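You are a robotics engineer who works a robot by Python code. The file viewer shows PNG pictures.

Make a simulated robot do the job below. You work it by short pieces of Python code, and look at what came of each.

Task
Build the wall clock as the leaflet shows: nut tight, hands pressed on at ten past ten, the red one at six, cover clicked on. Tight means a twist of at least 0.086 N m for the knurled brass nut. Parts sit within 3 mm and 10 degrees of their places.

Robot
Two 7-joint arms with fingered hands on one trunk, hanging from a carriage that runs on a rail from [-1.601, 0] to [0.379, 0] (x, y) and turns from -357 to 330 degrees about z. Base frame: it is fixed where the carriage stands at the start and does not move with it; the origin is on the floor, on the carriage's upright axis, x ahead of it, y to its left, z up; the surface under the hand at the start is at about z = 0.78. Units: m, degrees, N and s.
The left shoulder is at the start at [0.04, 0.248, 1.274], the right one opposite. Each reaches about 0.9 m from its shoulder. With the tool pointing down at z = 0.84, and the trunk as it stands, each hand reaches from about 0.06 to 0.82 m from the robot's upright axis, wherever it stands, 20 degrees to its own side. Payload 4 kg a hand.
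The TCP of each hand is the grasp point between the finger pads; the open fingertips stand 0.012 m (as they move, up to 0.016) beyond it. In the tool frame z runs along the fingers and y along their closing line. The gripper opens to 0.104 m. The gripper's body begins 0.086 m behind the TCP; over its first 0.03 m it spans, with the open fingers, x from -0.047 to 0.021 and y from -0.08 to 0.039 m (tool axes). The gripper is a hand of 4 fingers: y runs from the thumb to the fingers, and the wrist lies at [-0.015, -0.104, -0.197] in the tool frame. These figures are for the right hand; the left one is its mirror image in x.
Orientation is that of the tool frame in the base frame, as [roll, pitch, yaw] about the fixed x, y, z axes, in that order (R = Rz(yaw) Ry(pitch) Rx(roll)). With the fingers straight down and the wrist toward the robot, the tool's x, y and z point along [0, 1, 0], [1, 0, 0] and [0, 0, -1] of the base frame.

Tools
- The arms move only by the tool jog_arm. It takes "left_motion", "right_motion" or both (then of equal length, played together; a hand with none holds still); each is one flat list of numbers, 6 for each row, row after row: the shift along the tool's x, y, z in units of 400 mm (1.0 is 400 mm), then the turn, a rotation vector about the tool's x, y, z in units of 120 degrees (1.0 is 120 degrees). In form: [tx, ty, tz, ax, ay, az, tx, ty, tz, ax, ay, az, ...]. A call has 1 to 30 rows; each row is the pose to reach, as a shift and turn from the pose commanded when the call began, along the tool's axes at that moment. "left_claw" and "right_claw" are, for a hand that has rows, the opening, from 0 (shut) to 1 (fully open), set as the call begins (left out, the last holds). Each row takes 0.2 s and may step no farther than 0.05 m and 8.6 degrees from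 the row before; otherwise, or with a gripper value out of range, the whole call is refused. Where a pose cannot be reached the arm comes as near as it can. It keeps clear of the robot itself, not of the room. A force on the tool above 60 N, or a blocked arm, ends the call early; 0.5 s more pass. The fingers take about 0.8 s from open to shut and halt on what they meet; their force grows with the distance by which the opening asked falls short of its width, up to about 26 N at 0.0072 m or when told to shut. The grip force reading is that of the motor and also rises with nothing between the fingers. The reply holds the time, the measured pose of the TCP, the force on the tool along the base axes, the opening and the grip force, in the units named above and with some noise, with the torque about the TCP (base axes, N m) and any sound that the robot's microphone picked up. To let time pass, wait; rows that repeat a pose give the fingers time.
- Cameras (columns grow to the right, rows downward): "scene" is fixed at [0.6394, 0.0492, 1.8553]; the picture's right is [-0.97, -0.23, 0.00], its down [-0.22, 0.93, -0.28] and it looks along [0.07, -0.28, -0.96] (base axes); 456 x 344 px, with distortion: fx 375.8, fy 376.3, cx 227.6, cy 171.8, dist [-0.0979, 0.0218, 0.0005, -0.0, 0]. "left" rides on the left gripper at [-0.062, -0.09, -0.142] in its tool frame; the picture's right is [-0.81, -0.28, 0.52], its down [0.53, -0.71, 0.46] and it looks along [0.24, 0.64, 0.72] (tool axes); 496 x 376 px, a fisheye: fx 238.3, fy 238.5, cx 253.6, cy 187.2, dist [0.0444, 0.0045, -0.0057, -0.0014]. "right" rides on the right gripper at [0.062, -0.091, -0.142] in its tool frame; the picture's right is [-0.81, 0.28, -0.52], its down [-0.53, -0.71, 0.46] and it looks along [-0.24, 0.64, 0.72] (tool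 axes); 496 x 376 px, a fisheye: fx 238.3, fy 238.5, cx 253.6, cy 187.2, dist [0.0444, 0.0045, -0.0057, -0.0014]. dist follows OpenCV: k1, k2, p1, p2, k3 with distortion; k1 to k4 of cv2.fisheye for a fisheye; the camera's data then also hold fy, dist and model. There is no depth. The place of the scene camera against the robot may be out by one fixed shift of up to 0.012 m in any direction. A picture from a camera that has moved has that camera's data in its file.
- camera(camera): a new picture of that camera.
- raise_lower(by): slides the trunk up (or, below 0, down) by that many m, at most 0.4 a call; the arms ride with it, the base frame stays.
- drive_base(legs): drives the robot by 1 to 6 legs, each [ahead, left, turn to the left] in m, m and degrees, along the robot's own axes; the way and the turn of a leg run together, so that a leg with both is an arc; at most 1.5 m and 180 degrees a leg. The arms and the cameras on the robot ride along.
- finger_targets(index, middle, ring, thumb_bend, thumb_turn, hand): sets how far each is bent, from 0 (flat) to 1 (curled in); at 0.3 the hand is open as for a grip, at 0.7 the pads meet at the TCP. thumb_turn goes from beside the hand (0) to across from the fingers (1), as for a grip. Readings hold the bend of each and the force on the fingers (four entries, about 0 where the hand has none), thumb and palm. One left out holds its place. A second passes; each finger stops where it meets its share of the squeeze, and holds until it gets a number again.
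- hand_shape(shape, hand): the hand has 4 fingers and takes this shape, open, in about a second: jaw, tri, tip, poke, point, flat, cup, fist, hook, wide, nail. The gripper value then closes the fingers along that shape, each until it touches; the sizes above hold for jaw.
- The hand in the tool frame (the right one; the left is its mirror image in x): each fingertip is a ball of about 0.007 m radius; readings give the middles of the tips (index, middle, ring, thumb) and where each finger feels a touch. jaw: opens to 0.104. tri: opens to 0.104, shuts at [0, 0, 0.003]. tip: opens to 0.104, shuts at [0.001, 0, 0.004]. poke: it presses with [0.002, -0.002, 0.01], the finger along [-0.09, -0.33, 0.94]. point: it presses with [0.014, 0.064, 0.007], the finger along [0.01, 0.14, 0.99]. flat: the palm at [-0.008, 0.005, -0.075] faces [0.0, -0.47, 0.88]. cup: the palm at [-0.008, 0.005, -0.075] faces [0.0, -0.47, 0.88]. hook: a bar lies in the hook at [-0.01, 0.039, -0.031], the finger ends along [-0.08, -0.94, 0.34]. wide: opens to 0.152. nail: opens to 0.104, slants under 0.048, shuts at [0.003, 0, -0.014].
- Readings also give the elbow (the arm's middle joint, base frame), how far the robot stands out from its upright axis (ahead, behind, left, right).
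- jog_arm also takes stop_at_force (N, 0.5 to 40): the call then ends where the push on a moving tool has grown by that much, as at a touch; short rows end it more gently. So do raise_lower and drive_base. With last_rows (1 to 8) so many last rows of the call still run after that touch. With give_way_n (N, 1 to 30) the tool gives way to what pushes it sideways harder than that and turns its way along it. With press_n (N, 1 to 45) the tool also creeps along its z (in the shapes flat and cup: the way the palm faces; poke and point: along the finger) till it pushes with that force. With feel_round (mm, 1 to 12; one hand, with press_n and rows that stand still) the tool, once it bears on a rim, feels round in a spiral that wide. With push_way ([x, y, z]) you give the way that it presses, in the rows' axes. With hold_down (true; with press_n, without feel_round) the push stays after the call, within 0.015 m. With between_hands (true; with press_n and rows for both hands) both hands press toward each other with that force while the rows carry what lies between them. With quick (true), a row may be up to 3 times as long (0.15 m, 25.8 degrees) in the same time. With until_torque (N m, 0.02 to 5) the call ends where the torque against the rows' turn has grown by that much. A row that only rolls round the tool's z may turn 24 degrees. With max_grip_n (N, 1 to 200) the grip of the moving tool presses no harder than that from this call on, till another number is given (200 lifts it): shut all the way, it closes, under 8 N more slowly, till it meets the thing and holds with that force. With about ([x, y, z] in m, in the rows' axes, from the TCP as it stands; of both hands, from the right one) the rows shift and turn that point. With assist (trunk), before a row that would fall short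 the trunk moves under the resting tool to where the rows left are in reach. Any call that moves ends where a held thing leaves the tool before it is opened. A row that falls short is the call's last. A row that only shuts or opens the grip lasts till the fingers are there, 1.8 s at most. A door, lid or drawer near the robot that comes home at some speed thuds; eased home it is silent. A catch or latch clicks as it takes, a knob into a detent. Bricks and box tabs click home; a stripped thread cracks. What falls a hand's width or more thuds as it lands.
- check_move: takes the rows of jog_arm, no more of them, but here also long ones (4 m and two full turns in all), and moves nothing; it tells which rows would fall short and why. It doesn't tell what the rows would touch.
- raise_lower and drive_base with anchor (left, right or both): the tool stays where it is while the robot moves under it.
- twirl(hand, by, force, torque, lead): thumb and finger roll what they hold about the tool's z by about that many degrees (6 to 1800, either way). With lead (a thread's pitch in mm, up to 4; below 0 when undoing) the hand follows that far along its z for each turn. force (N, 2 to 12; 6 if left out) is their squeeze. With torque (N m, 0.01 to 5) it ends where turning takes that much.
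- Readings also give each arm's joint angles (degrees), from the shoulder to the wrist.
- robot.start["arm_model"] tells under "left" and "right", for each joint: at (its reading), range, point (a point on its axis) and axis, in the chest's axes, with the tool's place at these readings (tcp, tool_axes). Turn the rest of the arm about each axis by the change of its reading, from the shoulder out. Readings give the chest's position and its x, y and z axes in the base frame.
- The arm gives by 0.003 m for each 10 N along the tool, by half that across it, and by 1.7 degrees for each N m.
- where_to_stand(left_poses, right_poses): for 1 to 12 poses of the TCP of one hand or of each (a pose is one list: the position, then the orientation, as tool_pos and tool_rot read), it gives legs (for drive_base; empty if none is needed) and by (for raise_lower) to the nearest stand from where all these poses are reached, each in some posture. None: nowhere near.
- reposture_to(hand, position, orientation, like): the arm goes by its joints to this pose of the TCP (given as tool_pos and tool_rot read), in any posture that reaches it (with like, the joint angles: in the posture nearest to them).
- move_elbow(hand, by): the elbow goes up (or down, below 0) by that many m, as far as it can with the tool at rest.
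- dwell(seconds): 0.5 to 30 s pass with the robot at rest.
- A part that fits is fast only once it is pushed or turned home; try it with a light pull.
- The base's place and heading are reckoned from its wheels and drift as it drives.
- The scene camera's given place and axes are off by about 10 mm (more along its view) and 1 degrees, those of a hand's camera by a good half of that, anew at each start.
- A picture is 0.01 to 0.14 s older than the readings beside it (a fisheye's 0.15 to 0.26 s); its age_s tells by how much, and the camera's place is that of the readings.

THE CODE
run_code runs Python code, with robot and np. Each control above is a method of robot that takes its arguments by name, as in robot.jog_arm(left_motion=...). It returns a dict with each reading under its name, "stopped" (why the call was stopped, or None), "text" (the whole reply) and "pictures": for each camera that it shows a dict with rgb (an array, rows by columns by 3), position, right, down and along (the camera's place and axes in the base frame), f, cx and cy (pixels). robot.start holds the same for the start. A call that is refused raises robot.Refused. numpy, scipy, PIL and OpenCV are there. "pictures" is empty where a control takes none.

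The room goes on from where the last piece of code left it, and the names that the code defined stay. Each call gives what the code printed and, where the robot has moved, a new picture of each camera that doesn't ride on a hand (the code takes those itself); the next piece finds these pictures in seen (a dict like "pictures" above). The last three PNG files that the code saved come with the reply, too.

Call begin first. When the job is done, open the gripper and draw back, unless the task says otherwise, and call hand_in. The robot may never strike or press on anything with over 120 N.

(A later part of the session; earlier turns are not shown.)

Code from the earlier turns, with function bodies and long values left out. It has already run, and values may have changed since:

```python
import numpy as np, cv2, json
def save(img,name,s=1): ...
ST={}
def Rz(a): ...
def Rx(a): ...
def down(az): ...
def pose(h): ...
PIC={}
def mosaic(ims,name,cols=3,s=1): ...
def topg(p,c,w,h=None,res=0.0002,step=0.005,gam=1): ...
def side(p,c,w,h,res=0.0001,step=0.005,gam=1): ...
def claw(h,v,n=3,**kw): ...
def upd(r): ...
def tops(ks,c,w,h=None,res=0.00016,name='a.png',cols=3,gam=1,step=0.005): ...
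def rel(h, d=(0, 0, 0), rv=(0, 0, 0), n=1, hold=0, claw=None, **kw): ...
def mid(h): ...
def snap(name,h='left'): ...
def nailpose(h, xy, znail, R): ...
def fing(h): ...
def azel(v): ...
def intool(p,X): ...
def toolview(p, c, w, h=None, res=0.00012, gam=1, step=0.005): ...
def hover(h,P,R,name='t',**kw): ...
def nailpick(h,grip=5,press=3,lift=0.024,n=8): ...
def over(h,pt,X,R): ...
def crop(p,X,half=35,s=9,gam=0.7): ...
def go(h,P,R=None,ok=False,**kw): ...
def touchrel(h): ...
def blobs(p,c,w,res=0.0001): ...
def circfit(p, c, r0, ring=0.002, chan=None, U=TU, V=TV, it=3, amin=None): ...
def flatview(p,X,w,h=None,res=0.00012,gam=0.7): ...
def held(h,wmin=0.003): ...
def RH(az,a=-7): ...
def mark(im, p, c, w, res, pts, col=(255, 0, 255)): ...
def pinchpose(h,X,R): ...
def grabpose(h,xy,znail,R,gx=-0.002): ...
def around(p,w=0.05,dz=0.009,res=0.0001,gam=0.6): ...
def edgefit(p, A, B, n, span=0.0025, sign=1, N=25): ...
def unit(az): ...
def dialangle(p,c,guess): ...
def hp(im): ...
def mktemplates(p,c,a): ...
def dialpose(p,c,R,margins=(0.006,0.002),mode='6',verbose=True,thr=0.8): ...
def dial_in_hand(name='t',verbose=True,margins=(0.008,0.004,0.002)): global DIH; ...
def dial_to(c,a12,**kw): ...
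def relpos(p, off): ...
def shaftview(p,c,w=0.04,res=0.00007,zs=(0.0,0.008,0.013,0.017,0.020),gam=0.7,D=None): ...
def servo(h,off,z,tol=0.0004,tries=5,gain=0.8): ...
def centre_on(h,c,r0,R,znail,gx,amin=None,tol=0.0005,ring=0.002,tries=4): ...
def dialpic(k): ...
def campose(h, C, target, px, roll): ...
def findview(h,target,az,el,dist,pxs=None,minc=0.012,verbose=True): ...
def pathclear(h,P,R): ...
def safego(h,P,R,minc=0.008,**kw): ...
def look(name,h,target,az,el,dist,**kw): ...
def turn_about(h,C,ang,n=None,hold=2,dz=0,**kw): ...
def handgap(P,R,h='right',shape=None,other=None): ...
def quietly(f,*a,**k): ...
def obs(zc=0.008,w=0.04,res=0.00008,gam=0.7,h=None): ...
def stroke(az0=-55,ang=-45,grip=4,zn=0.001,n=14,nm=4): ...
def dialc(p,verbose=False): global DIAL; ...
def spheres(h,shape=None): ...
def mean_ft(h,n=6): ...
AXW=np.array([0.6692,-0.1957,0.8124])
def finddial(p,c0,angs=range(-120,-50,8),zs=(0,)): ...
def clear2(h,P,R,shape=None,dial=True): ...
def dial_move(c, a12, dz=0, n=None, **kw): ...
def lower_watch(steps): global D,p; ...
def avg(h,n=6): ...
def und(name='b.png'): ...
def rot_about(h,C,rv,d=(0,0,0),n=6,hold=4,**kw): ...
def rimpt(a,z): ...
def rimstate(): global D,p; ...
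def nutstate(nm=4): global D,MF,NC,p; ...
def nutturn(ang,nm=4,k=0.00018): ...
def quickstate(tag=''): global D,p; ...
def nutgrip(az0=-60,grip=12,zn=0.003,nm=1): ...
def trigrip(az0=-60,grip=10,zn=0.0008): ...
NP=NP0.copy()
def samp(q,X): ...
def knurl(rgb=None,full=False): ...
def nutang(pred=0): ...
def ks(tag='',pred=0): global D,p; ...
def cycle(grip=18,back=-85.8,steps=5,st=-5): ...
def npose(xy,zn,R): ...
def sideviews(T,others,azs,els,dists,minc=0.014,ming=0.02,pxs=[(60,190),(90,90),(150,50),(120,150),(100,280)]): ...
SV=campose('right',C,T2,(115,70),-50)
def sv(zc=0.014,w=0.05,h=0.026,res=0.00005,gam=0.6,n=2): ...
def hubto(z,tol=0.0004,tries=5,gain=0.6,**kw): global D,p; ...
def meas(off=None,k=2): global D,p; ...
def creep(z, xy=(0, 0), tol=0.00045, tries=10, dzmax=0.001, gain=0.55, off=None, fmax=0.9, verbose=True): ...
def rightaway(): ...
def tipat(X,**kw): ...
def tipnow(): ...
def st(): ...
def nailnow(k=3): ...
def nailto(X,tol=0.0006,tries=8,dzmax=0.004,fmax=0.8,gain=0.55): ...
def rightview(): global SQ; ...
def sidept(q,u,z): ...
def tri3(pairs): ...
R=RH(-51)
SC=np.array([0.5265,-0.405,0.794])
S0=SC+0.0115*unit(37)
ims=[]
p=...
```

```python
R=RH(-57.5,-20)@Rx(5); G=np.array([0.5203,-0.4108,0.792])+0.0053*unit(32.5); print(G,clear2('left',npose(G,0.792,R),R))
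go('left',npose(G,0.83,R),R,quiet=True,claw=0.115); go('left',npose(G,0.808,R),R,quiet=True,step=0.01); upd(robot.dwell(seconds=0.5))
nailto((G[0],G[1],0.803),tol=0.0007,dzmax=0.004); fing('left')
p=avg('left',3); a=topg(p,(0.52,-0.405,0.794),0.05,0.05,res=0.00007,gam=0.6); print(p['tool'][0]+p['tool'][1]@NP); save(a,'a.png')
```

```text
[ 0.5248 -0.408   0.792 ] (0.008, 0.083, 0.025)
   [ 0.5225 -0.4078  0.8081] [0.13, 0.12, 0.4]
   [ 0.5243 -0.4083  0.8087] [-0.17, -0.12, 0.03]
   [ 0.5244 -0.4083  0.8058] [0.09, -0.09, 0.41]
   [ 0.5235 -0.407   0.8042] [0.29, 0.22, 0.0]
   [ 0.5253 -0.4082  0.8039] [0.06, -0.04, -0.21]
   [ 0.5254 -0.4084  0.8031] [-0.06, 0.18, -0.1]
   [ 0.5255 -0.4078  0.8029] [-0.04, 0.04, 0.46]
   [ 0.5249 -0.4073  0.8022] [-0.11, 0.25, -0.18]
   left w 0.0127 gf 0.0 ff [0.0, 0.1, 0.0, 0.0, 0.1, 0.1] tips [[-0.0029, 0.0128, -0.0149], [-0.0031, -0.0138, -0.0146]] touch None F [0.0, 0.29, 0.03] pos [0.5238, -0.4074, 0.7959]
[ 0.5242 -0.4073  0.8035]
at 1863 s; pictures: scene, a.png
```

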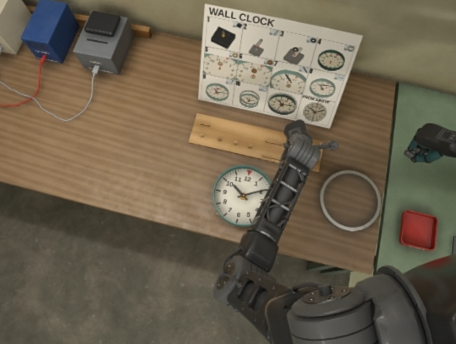

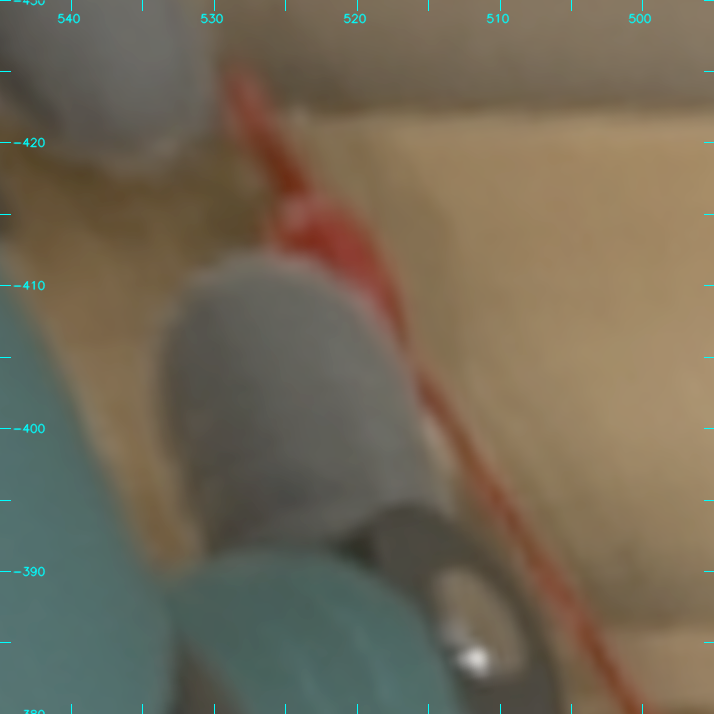

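```python
nailto((G[0],G[1],0.7922),tol=0.0009,dzmax=0.004,fmax=0.6); fing('left'); a=topg(PIC['t'],(0.52,-0.405,0.794),0.05,0.05,res=0.00009,gam=0.6)
r=claw('left',0.0,8,max_grip_n=4); fing('left'); b=topg(snap('t'),(0.52,-0.405,0.794),0.05,0.05,res=0.00009,gam=0.6)
if ST['left_grip_width']>0.003:
    r=rel('left',(0,0,0.008),n=4,hold=2); fing('left')
p=avg('left',3); mosaic([a,b,topg(p,(0.52,-0.405,0.802),0.05,0.05,res=0.00009,gam=0.6)],'a.png',3)
```

```text
[ 0.5242 -0.4073  0.8035] [0.0, 0.29, 0.03]
   [ 0.5253 -0.4095  0.8001] [-0.09, 0.03, 0.21]
   [ 0.5243 -0.4077  0.7952] [-0.27, -0.11, 0.28]
   [ 0.5241 -0.4075  0.7941] [-0.06, 0.1, 0.08]
   [ 0.5244 -0.4088  0.7922] [-0.18, -0.45, -0.09]
   [ 0.5243 -0.4082  0.7923] [-0.66, -0.85, 0.52]
   left w 0.0121 gf 0.0 ff [0.0, 0.0, 0.0, 0.1, 1.2, 0.0] tips [[-0.0029, 0.0128, -0.0149], [-0.0031, -0.0138, -0.0146]] touch [None, None, None, [0.0023, -0.0226, -0.0104]] F [-0.66, -0.85, 0.52] pos [0.5243, -0.4083, 0.7845]
   left w 0.0 gf 4.4 ff [0.1, 0.0, 0.0, 0.1, 0.0, 0.0] tips [[-0.0048, 0.0044, -0.0135], [-0.001, -0.007, -0.0158]] touch None F [-0.05, -0.12, 0.17] pos [0.5243, -0.4079, 0.784]
at 1873 s; pictures: scene, a.png
```

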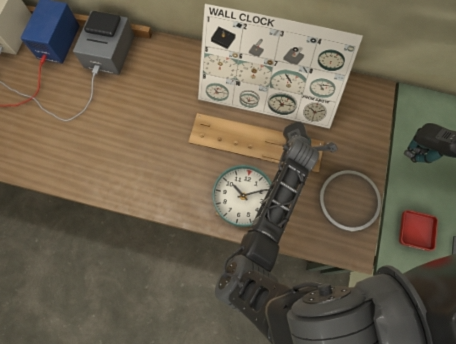

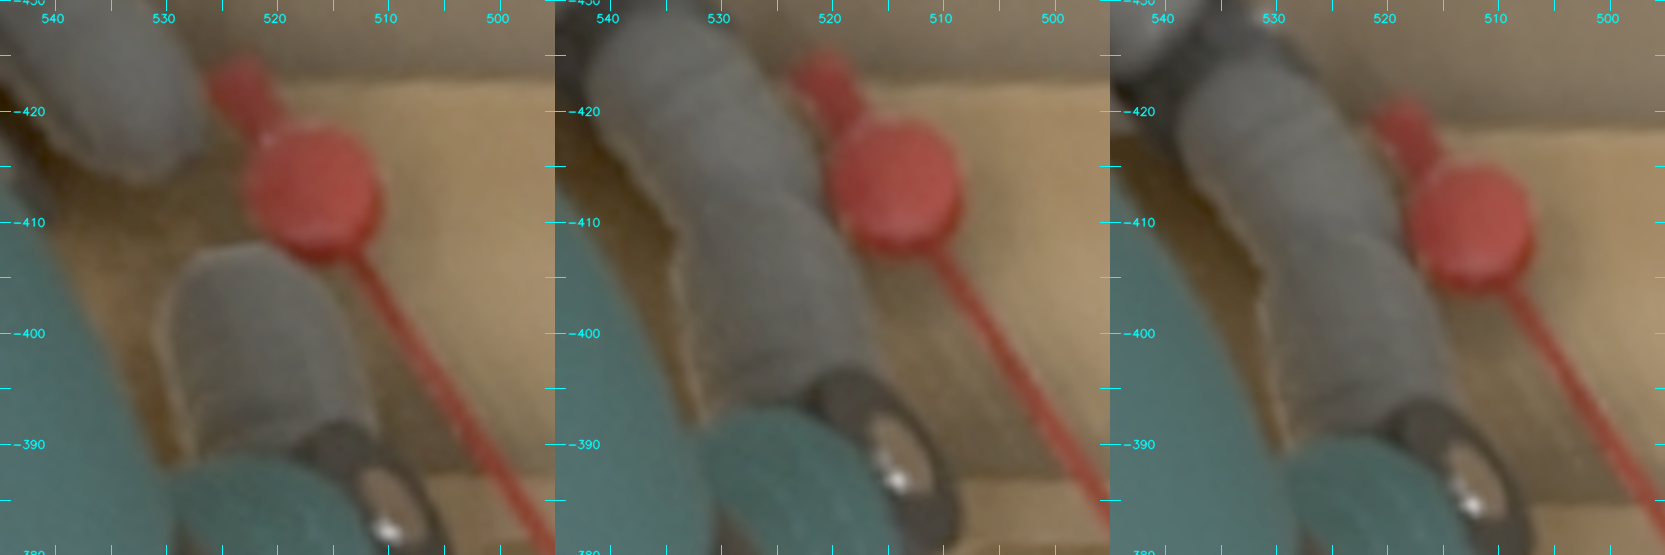

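```python
r=rel('left',0.003*unit(32)+[0,0,0.004],n=3,hold=1); r=rel('left',(0,0,0.03),n=3,hold=1,claw=0.125)
ims=[]; X=np.array([0.51,-0.405,0.793])
for k,(az,el,d) in {'S5':(120,72,0.19),'S6':(45,50,0.2),'S7':(165,58,0.2)}.items():
    q=look(k,'left',X,az,el,d,minc=0.03,verbose=False,pxs=[(350,200),(400,200),(380,280)])
    if q is not None: PIC[k]=avg('left',3); ims.append(k); print(k,ST['left_joint angles'])
tops(ims,(0.50,-0.388,0.794),0.075,0.1,res=0.00013,cols=3,gam=0.7)
save(side(PIC['S6'],(0.5142,-0.4135,0.792),0.06,0.03,res=0.00006,gam=0.6,step=0.002),'b.png')
```

```text
S5 [13.9, 19.0, -47.0, 91.4, -1.7, -73.0, 59.0]
S6 [60.0, 30.1, -113.0, 65.5, 41.8, 26.3, 39.1]
S7 [13.8, 5.1, -49.1, 85.7, -37.4, -70.7, 40.2]
at 1884 s; pictures: scene, a.png, b.png
```

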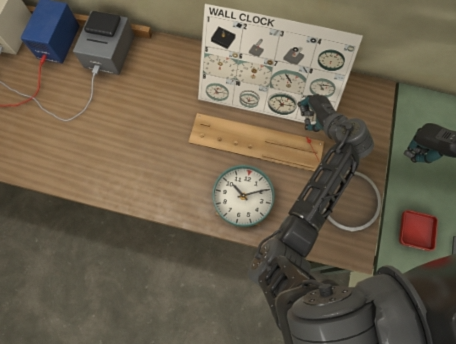

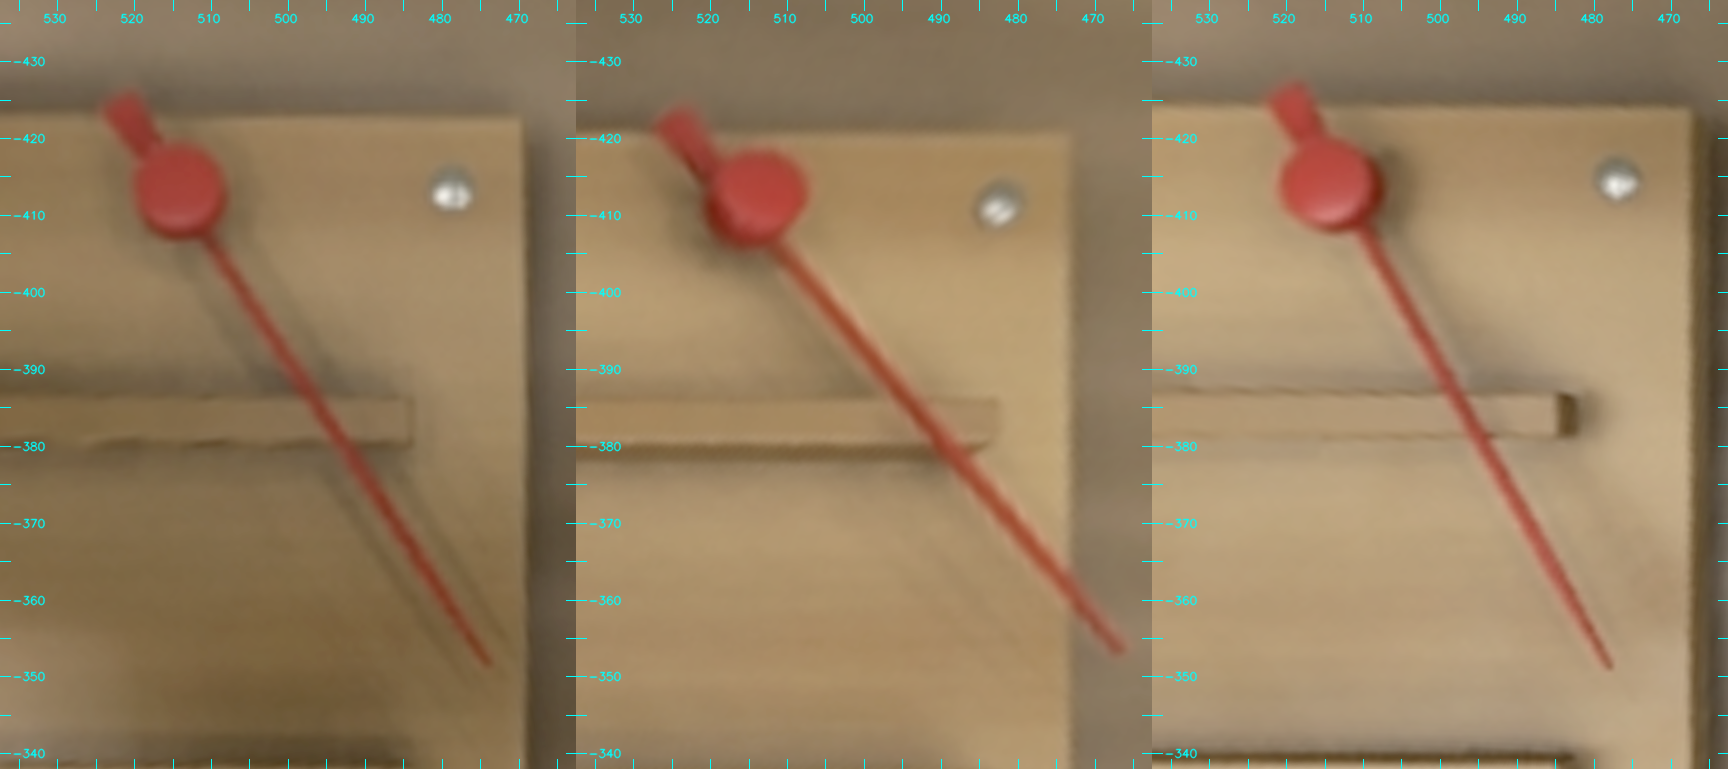

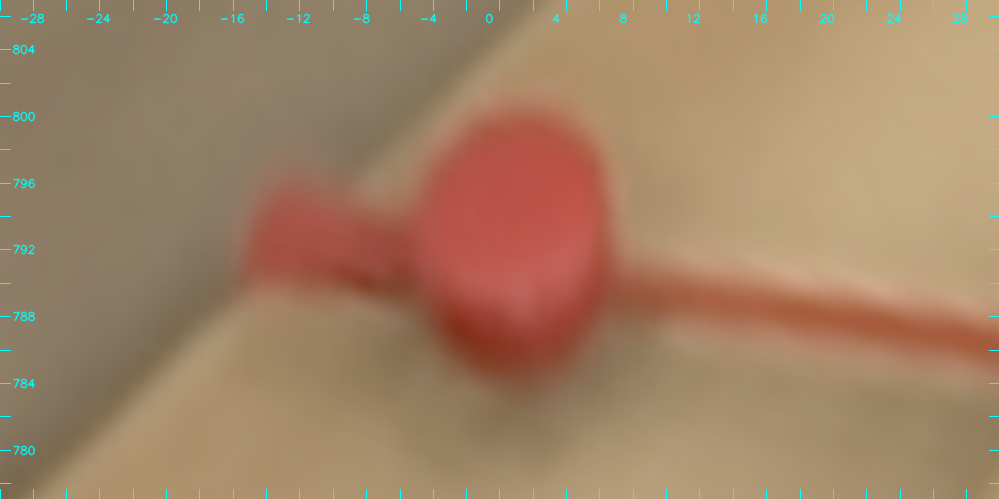

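```python
R=RH(-56.5)@Rx(8); G=np.array([0.5137,-0.413,0.7916]); print(clear2('left',npose(G,0.7916,R),R))
go('left',pose('left')[0]+[0,0.02,0.03],quiet=True)
go('left',npose(G+0.012*unit(33.5),0.83,R),R,quiet=True,claw=0.115); go('left',npose(G+0.012*unit(33.5),0.806,R),R,quiet=True,step=0.01); upd(robot.dwell(seconds=0.5))
p=avg('left',4); c,rr,e=circfit(p,(0.514,-0.4135,0.7943),0.0058,ring=0.002); print(c,rr,e,p['tool'][0]+p['tool'][1]@NP,nailnow())
save(topg(p,(0.514,-0.408,0.7943),0.05,0.05,res=0.00007,gam=0.6),'a.png')
```

```text
(0.007, 0.12, 0.017)
[ 0.5148 -0.4129  0.7943] 0.005936744210553914 0.25678928453979727 [ 0.5259 -0.4042  0.8053] [ 0.5259 -0.4042  0.8053]
at 1888 s; pictures: scene, a.png
```

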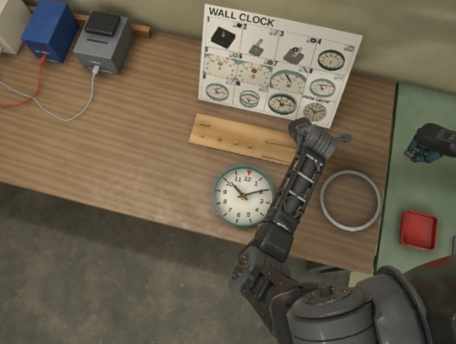

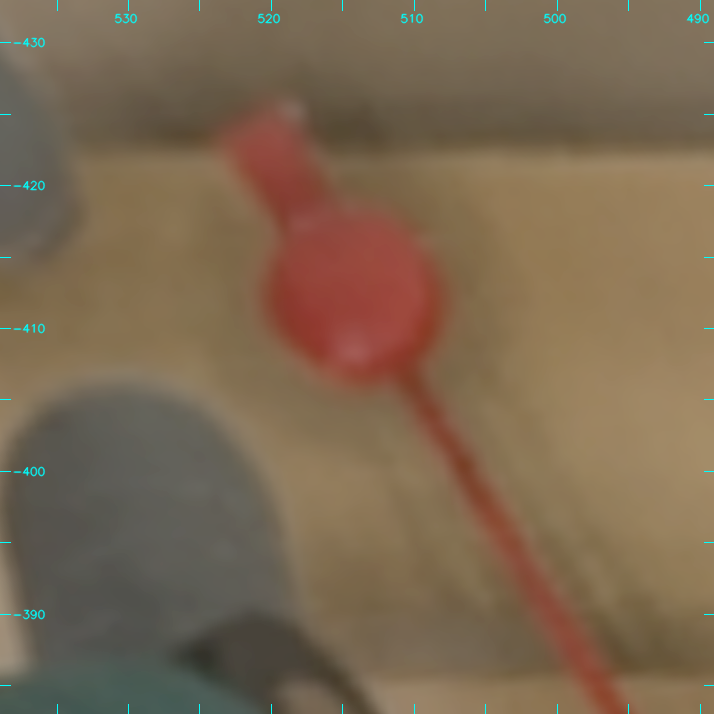

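```python
G=np.array([0.5140,-0.4122,0.7912])
nailto((G[0],G[1],0.80),tol=0.0008,dzmax=0.004); nailto(G,tol=0.0009,dzmax=0.004,fmax=0.6); fing('left'); a=topg(PIC['t'],(0.514,-0.408,0.7943),0.05,0.05,res=0.00009,gam=0.6)
r=upd(robot.jog_arm(left_motion=[0.]*6*4,press_n=1.2)); fing('left'); print(nailnow())
r=upd(robot.jog_arm(left_motion=[0.]*6*8,left_claw=0.0,press_n=1.2,max_grip_n=4)); fing('left'); b=topg(snap('t'),(0.514,-0.408,0.7943),0.05,0.05,res=0.00009,gam=0.6)
if ST['left_grip_width']>0.003:
    r=rel('left',(0,0,0.012),n=4,hold=2); fing('left')
p=avg('left',3); mosaic([a,b,topg(p,(0.514,-0.408,0.806),0.05,0.05,res=0.00009,gam=0.6)],'a.png',3); save(p['rgb'],'b.png',2)
```

```text
[ 0.5259 -0.4042  0.8053] [0.26, 0.01, -0.06]
   [ 0.5198 -0.4092  0.8052] [-0.03, 0.06, 0.12]
   [ 0.5163 -0.4116  0.8055] [-0.09, 0.03, -0.03]
   [ 0.5153 -0.4114  0.805 ] [0.05, -0.05, 0.01]
   [ 0.5132 -0.4118  0.8034] [0.29, -0.01, 0.19]
   [ 0.5129 -0.4122  0.8015] [0.22, 0.12, 0.11]
   [ 0.5153 -0.4128  0.8004] [-0.14, -0.05, -0.05]
   [ 0.5142 -0.411   0.7999] [-0.04, -0.34, -0.07]
   [ 0.5141 -0.4111  0.8   ] [0.19, 0.01, 0.3]
   [ 0.515  -0.4119  0.7952] [-0.08, 0.2, -0.29]
   [ 0.5136 -0.4129  0.7922] [-0.14, -0.35, -0.24]
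   [ 0.5149 -0.413   0.7912] [0.06, 0.03, 0.36]
   [ 0.5146 -0.4127  0.7925] [-0.12, 0.11, -0.03]
   [ 0.5129 -0.412   0.7916] [0.05, 0.42, 2.44]
   left w 0.0127 gf 0.1 ff [1.4, 0.0, 0.1, 0.1, 1.5, 0.1] tips [[-0.0034, 0.0131, -0.0139], [-0.0015, -0.0143, -0.0153]] touch [[-0.0026, 0.0125, -0.0072], None, None, [-0.0032, -0.0127, -0.007]] F [0.05, 0.42, 2.44] pos [0.5144, -0.4101, 0.7838]
   left w 0.0121 gf 0.1 ff [1.5, 0.0, 0.0, 0.1, 0.1, 0.0] tips [[-0.0032, 0.0139, -0.0134], [-0.0015, -0.0143, -0.0153]] touch [[-0.0023, 0.0135, -0.0077], None, None, None] F [-0.18, 0.12, 1.78] pos [0.5146, -0.4104, 0.7842]
[ 0.5132 -0.4123  0.7921]
   left w 0.0066 gf 4.3 ff [3.1, 0.0, 0.0, 0.0, 3.6, 0.1] tips [[-0.0041, 0.009, -0.0142], [-0.0024, -0.0118, -0.0147]] touch [[-0.0038, 0.0051, -0.0074], None, None, [-0.0045, -0.007, -0.0093]] F [0.14, 0.13, 1.18] pos [0.5147, -0.4111, 0.7845]
   left w 0.0066 gf 3.6 ff [2.8, 0.0, 0.1, 0.0, 2.8, 0.0] tips [[-0.0028, 0.0092, -0.0141], [-0.0024, -0.0118, -0.0147]] touch [[-0.0042, 0.005, -0.0077], None, None, [-0.0037, -0.0074, -0.0088]] F [-0.63, -0.11, -0.36] pos [0.514, -0.4106, 0.798]
at 1912 s; pictures: scene, a.png, b.png
```

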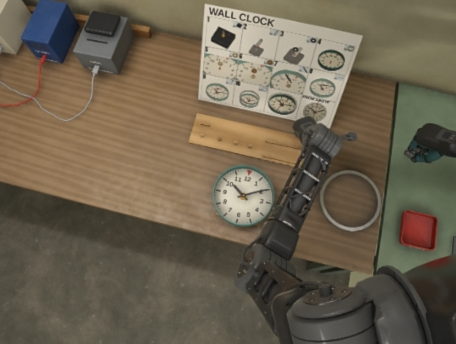

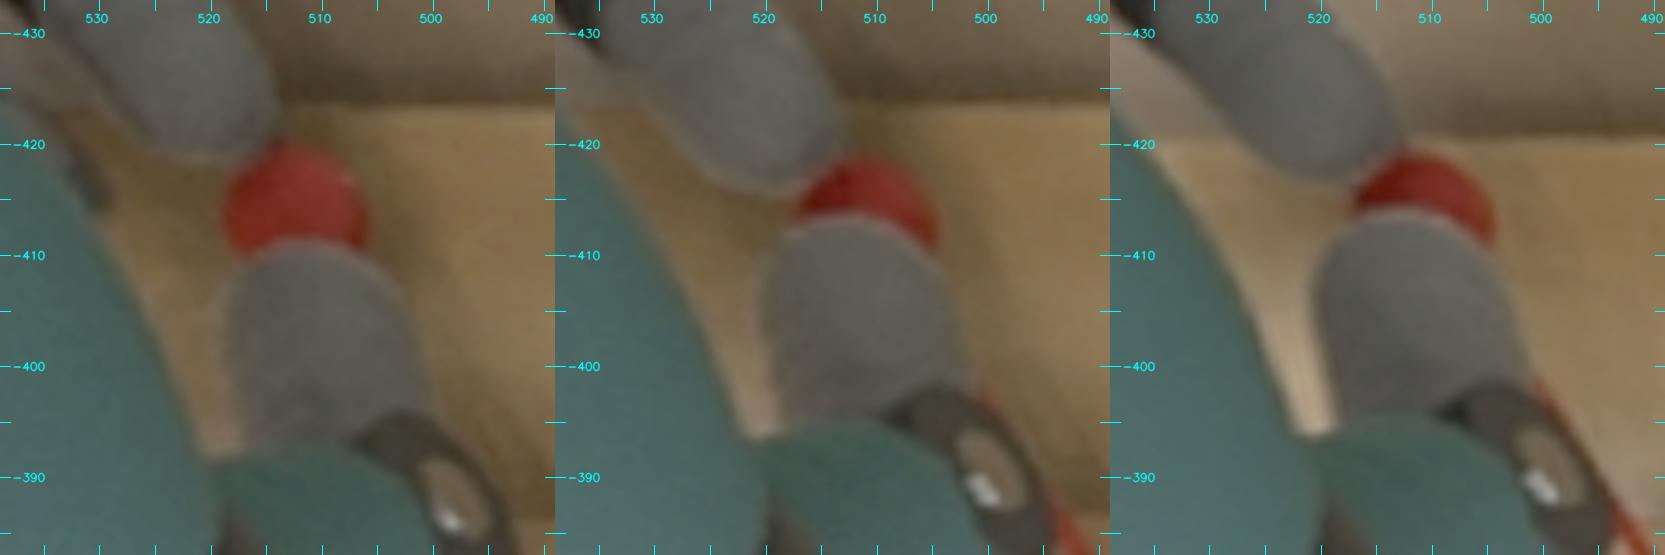

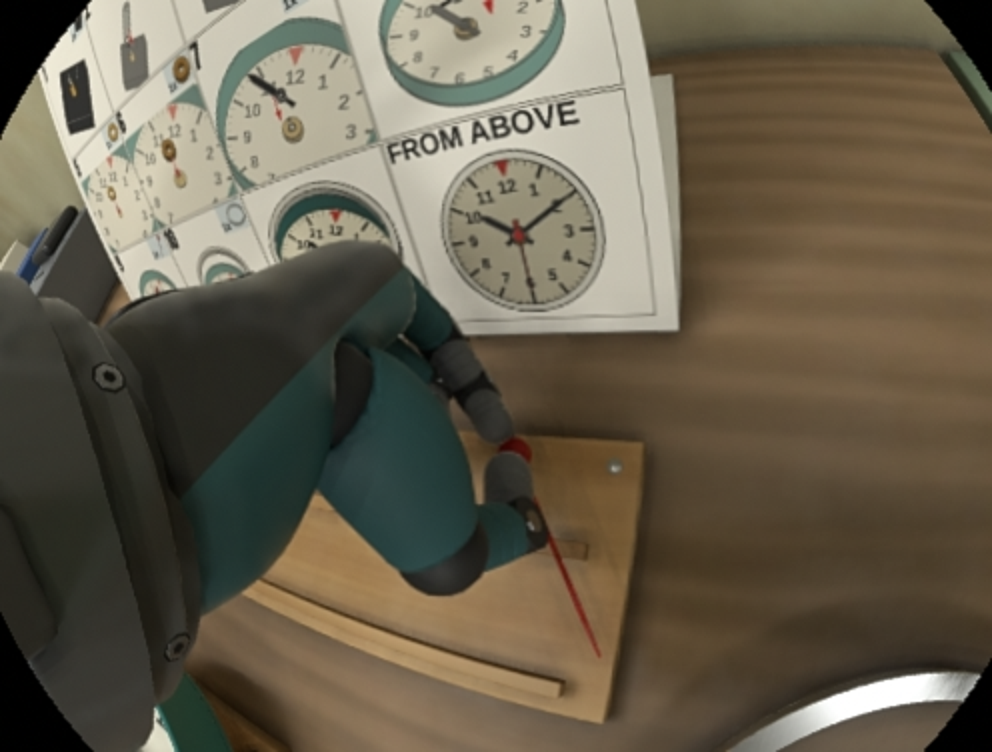

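```python
R=RH(-56.5)@Rx(8); go('left',npose((0.52,-0.405),0.83,R),R,step=0.006,quiet=True); held('left')
R=RH(-60); go('left',npose((0.57,-0.38),0.868,R),R,step=0.007,astep=2,quiet=True); held('left')
R=RH(-75); go('left',npose((0.669,-0.196),0.868,R),R,step=0.007,astep=2,quiet=True); held('left')
R=RH(-90.6); go('left',npose((0.669,-0.196),0.855,R),R,step=0.005,astep=2,quiet=True); held('left'); fing('left'); print(ST['left_joint angles'])
go('right',(0.43,-0.28,0.97),down(0),quiet=True)
P,R=SV; print([handgap(P,R,other=(npose(AXW,z,RH(-90.6)),RH(-90.6))) for z in (0.828,0.855)])
rightview(); held('left')
p=avg('left',4); PIC['S8']=p; D=dialc(p,True); npt=p['tool'][0]+p['tool'][1]@NP; print(npt)
save(topg(p,npt+0.03*unit(90),0.06,0.11,res=0.00012,gam=0.6),'a.png')
save(sv(0.03,w=0.11,h=0.05,res=0.0001,n=3),'b.png')
```

```text
left w 0.0054 gf 2.6 ff [2.5, 0.0, 0.1, 0.0, 2.2, 0.0] tips [[-0.0034, 0.0092, -0.0123], [-0.0035, -0.0116, -0.0146]] touch [[-0.0035, 0.0049, -0.0063], None, None, [-0.0046, -0.0077, -0.0081]] F [-0.5, -0.5, -0.7] pos [0.6716, -0.1955, 0.8464]
[-1.2, 67.8, -46.3, 112.0, 37.1, -23.1, 24.7]
[0.047, 0.04]
dial n 13 rms 0.18 c [ 0.6681 -0.195   0.8126] az12 -90.6 normal tilt(deg) [0. 0.]
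[ 0.67   -0.1953  0.8549]
at 1934 s; pictures: scene, a.png, b.png
```

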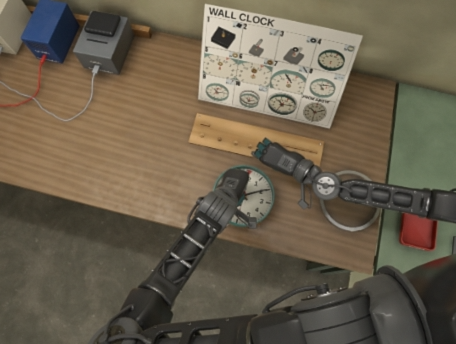

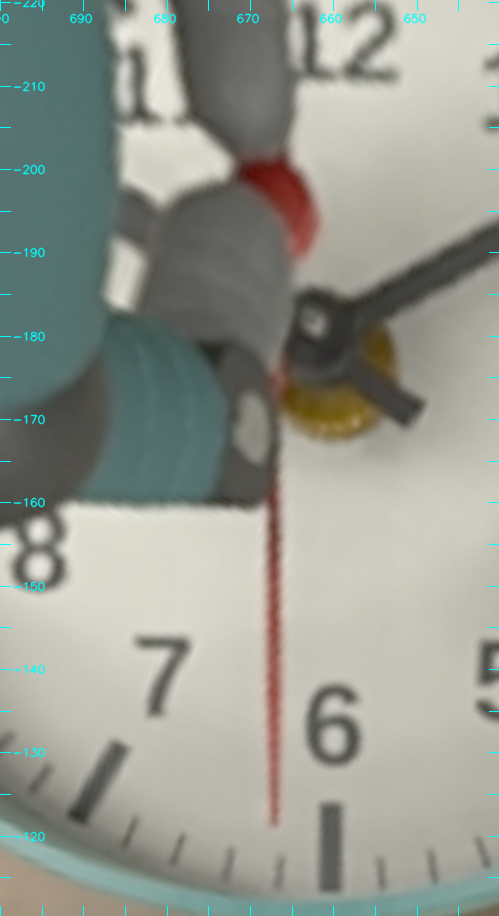

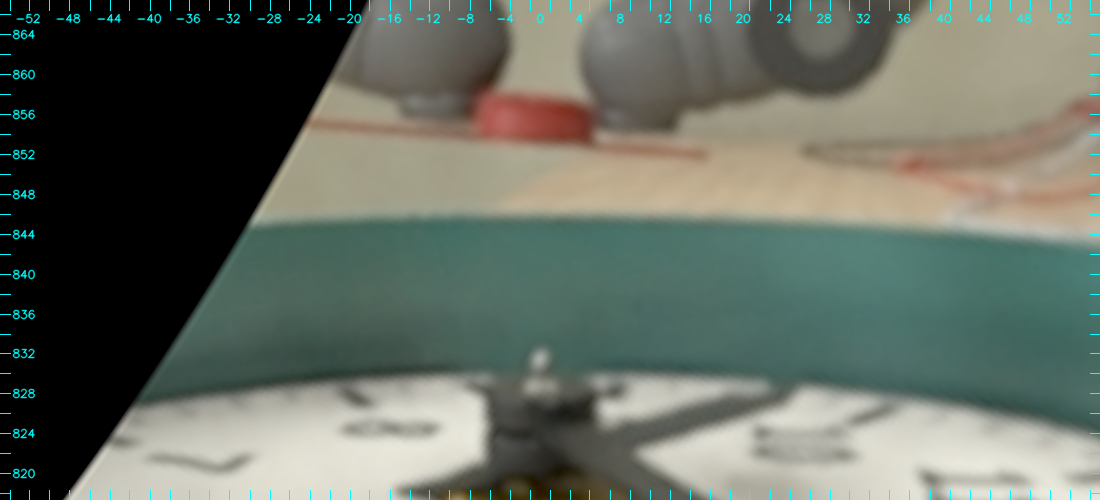

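```python
P,R=PIC['S8']['tool']; HO=R.T@(np.array([0.6683,-0.1945,0.8535])-P); print(HO)
R2=Rz(-2.5)@R@Rx(-4.3); go('left',D[0]+[0,0,0.036]-R2@HO,R2,step=0.004,astep=1,quiet=True); held('left')
e=hubto(0.0255,tries=3,tol=0.0006); fing('left')
p=avg('left',5); PIC['S9']=p; D=dialc(p); c=p['tool'][0]+p['tool'][1]@HO; print(c,D[0],ST['left_joint angles'])
mosaic([topg(p,c+[0,0,0.0045],0.026,0.026,res=0.00004,gam=0.6,step=0.002),topg(p,c,0.026,0.026,res=0.00004,gam=0.6,step=0.002)],'a.png',2)
save(sv(0.023,w=0.06,h=0.026,res=0.00005,n=5),'b.png')
save(topg(p,c+0.04*unit(90),0.04,0.1,res=0.00012,gam=0.6),'c.png')
```

```text
[-0.0044 -0.0013 -0.0059]
   e [-0.03 -0.36 37.17] [0.05, 0.14, 0.25] 0.0054
   e [-0.48 -0.79 25.5 ] [-0.19, 0.16, -0.11] 0.0054
   e [-0.45 -0.77 25.59] [-0.04, 0.07, 0.02] 0.0054
   e [ 0.39  0.55 25.61] [-0.02, 0.12, -0.03] 0.0054
   left w 0.0054 gf 3.1 ff [2.4, 0.0, 0.0, 0.1, 2.2, 0.0] tips [[-0.0034, 0.0092, -0.0123], [-0.0035, -0.0116, -0.0146]] touch [[-0.0031, 0.0051, -0.0066], None, None, [-0.0043, -0.0065, -0.0072]] F [-0.02, 0.12, -0.03] pos [0.6711, -0.1956, 0.8319]
[ 0.6675 -0.1942  0.8383] [ 0.6672 -0.1948  0.8127] [-2.6, 66.5, -47.1, 108.6, 35.2, -15.8, 22.6]
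at 1940 s; pictures: scene, a.png, b.png, c.png
```

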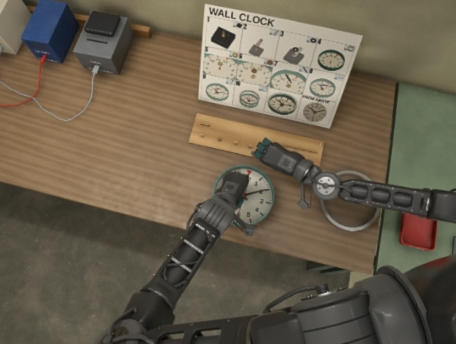

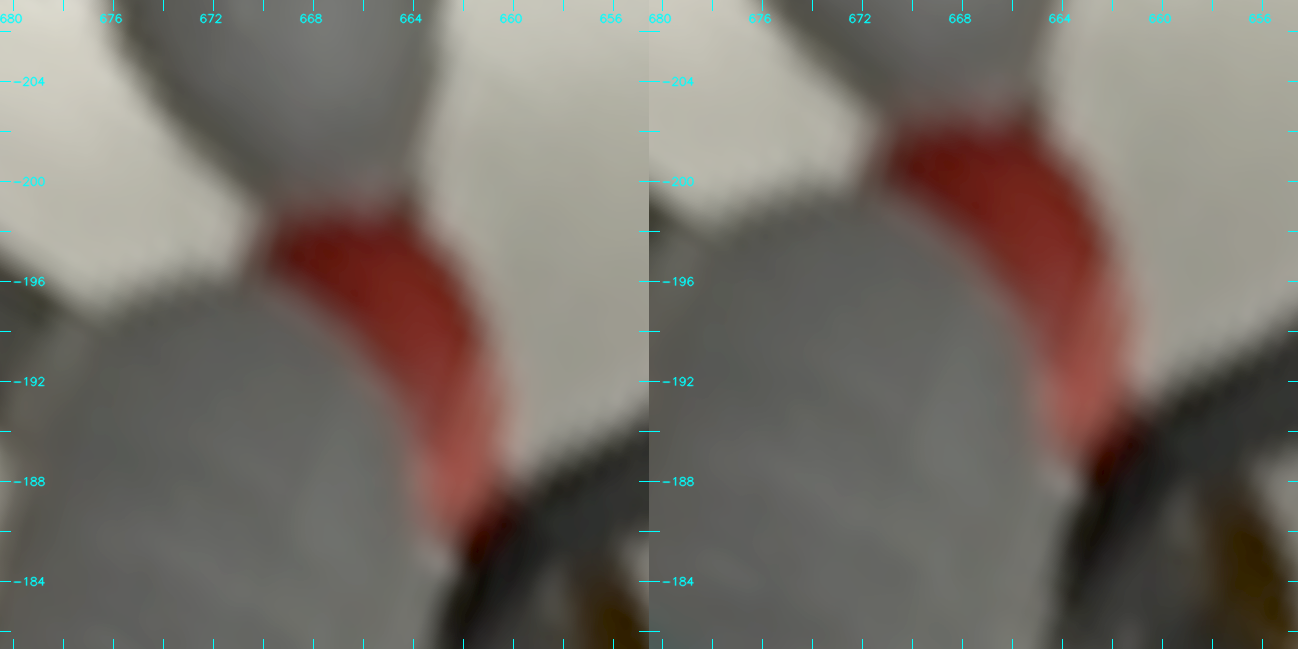

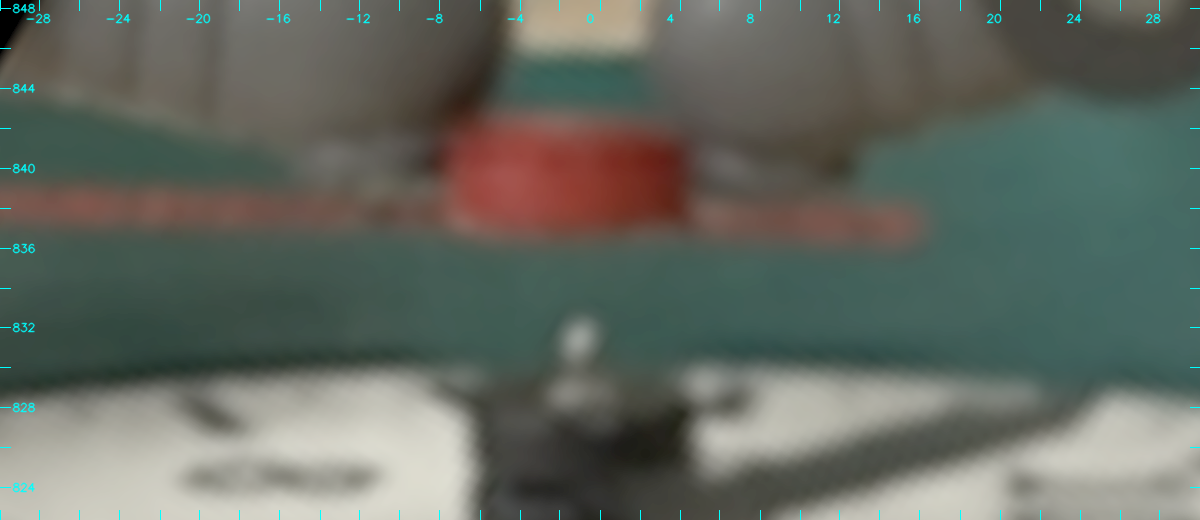

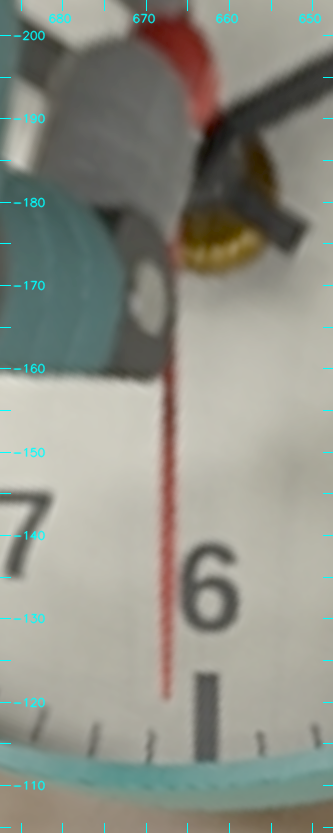

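```python
q=PIC['S8']; Dq=dialc(q,True); print(Dq[0])
mosaic([topg(q,Dq[0]+[0,0,z],0.02,res=0.00003,gam=0.6,step=0.002) for z in (0.0158,0.0196)],'a.png',2)
```

```text
dial n 13 rms 0.18 c [ 0.6681 -0.195   0.8126] az12 -90.6 normal tilt(deg) [0. 0.]
[ 0.6678 -0.1951  0.8126]
at 1940 s; pictures: a.png
```

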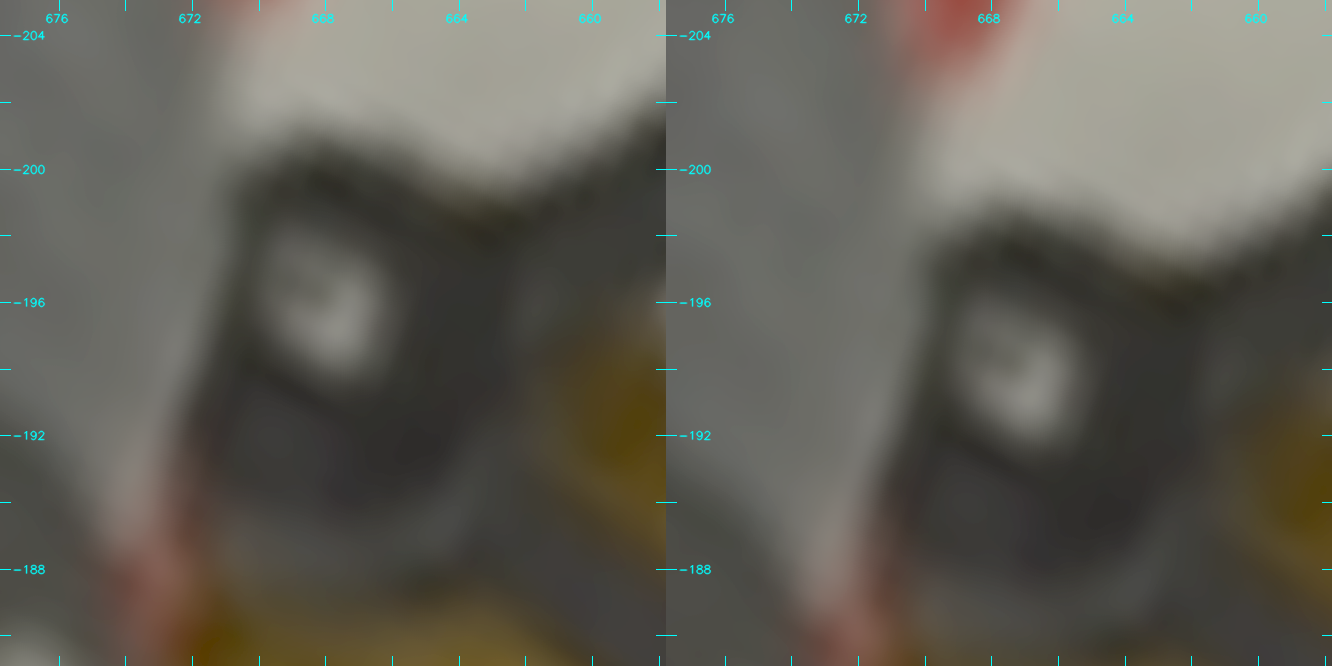

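```python
ims=[]
e=creep(0.0218,xy=(0.0002,0),tol=0.0003,dzmax=0.0015,tries=14,gain=0.45); ims.append(sv(0.02,w=0.04,h=0.016,res=0.00004,gam=0.6))
print(e*1000); mosaic(ims,'a.png',1); fing('left')
```

```text
e [ 0.4   0.55 25.59] [-0.02, 0.12, -0.03] 0.0054
   e [ 0.3   0.46 25.6 ] [0.18, 0.11, -0.23] 0.0054
   e [ 0.53 -0.5  25.63] [0.34, 0.15, 0.05] 0.0054
   e [ 0.48 -0.06 25.5 ] [0.02, -0.22, -0.02] 0.0054
   e [ 0.29 -0.11 24.3 ] [0.28, -0.45, 0.06] 0.0054
   e [-0.74 -0.26 22.73] [-0.15, 0.05, 0.01] 0.0054
   e [-0.54 -0.02 22.17] [0.22, 0.03, 0.11] 0.0054
   e [ 0.41  0.16 22.14] [-0.21, 0.17, 0.11] 0.0054
[ 0.4149  0.1599 22.1404]
   left w 0.0054 gf 3.0 ff [2.3, 0.0, 0.1, 0.1, 2.2, 0.0] tips [[-0.0034, 0.0092, -0.0123], [-0.0035, -0.0116, -0.0146]] touch [[-0.0046, 0.0043, -0.0067], None, None, [-0.0044, -0.0067, -0.0078]] F [-0.21, 0.17, 0.11] pos [0.6717, -0.197, 0.8294]
at 1949 s; pictures: scene, a.png
```

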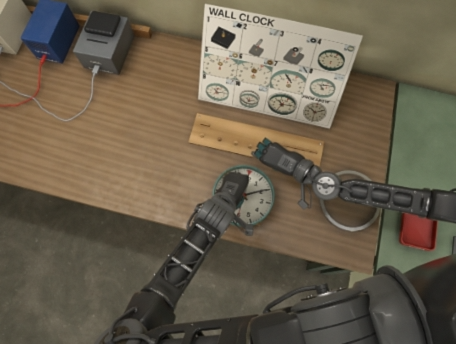

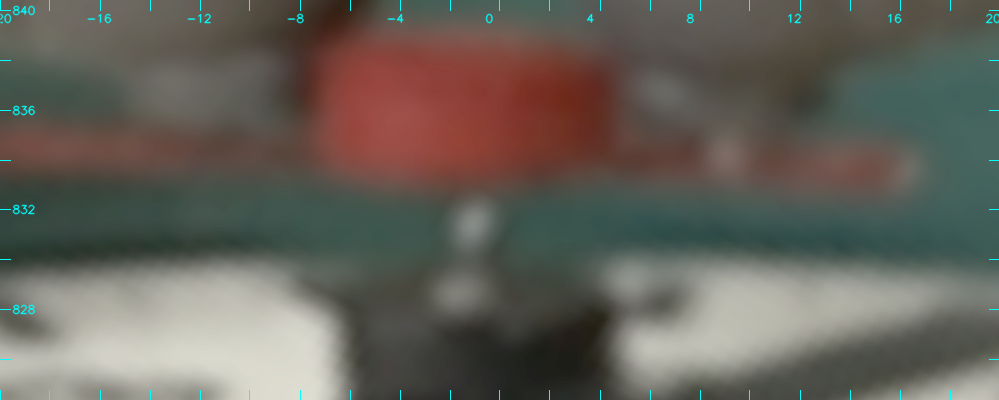

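```python
ims=[]
for i in range(8):
    e=meas(); d=np.array([0.0002,-0.0001])-e[:2]; off=np.hypot(*d)>0.0005
    r=rel('left',(0.45*d[0],0.45*d[1],0) if off else (0,0,-0.0008),n=2,hold=4); e=meas(); print((e*1000).round(2),r['left_mean force'],r['left_grip_width'],r['stopped'])
    if e[2]<0.0215: ims.append(sv(0.02,w=0.04,h=0.014,res=0.00005,gam=0.6))
    if r['stopped'] or r['left_mean force'][2]>0.7: break
fing('left'); mosaic(ims[-6:],'a.png',2)
```

```text
[ 0.35  0.17 22.14] [-0.05, -0.13, -0.07] 0.0054 None
[ 0.34  0.18 21.22] [-0.04, -0.12, 0.11] 0.0054 None
[ 0.35  0.18 20.03] [0.15, -0.05, -0.01] 0.0054 None
[ 0.33  0.24 19.16] [0.17, -0.22, -0.19] 0.0054 None
[ 0.33  0.22 19.12] [0.11, -0.14, -0.1] 0.0054 None
[ 0.45  0.3  17.64] [0.09, 0.16, 0.37] 0.0056 None
   >> [t=1958.2] heard: snap
[ 0.75  0.11 17.44] [-0.22, -0.19, 2.37] 0.0061 None
   left w 0.0061 gf 2.9 ff [3.7, 0.1, 0.0, 0.1, 2.8, 0.0] tips [[-0.0034, 0.0092, -0.0123], [-0.0017, -0.0117, -0.015]] touch [[-0.0035, 0.004, -0.0085], None, None, [-0.004, -0.0067, -0.0074]] F [-0.22, -0.19, 2.37] pos [0.6713, -0.1972, 0.8229]
at 1958 s; pictures: scene, a.png
```

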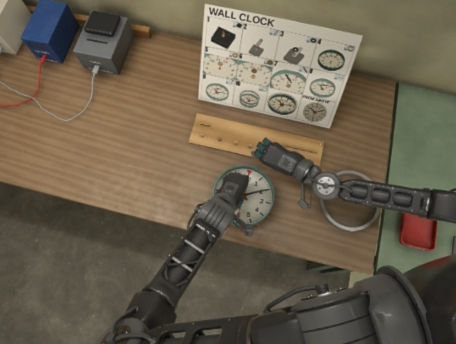

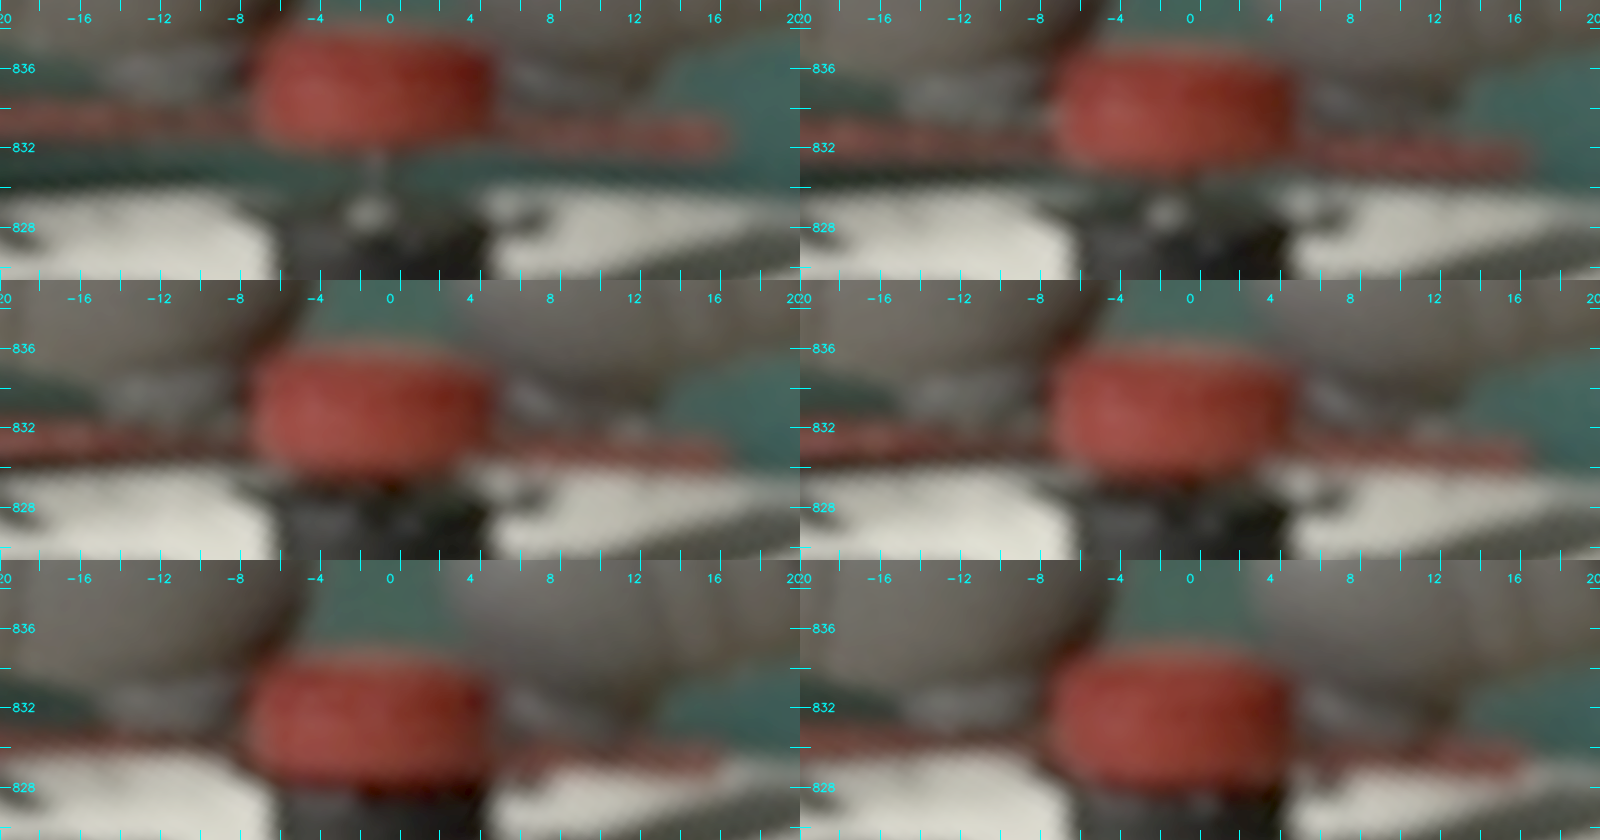

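```python
r=claw('left',0.14,5); r=rel('left',(0,0,0.005),n=3,hold=1); r=rel('left',(0,0,0.035),n=3,hold=1)
save(sv(0.012,w=0.09,h=0.04,res=0.00008,gam=0.6,n=4),'a.png')
rightaway()
q=look('F1','left',AXW+[0,0,0.01],100,84,0.24,minc=0.03,pxs=[(380,200),(400,200),(360,200)]); p=avg('left',4); D=dialc(p,True)
save(topg(p,D[0]+[0,0,0.013],0.19,0.19,res=0.0002,gam=0.8,step=0.01),'b.png'); print(p['position'])
```

```text
(380, 200) 30 [ 0.7572 -0.2113  0.9123] (0.129, 0.071, 0.236) 29 [ 14.  66. -45. 115.  38. -60.  22.]
dial n 23 rms 0.17 c [ 0.6685 -0.1948  0.8122] az12 -90.7 normal tilt(deg) [0. 0.]
[ 0.6689 -0.1697  1.0611]
at 1968 s; pictures: scene, a.png, b.png
```

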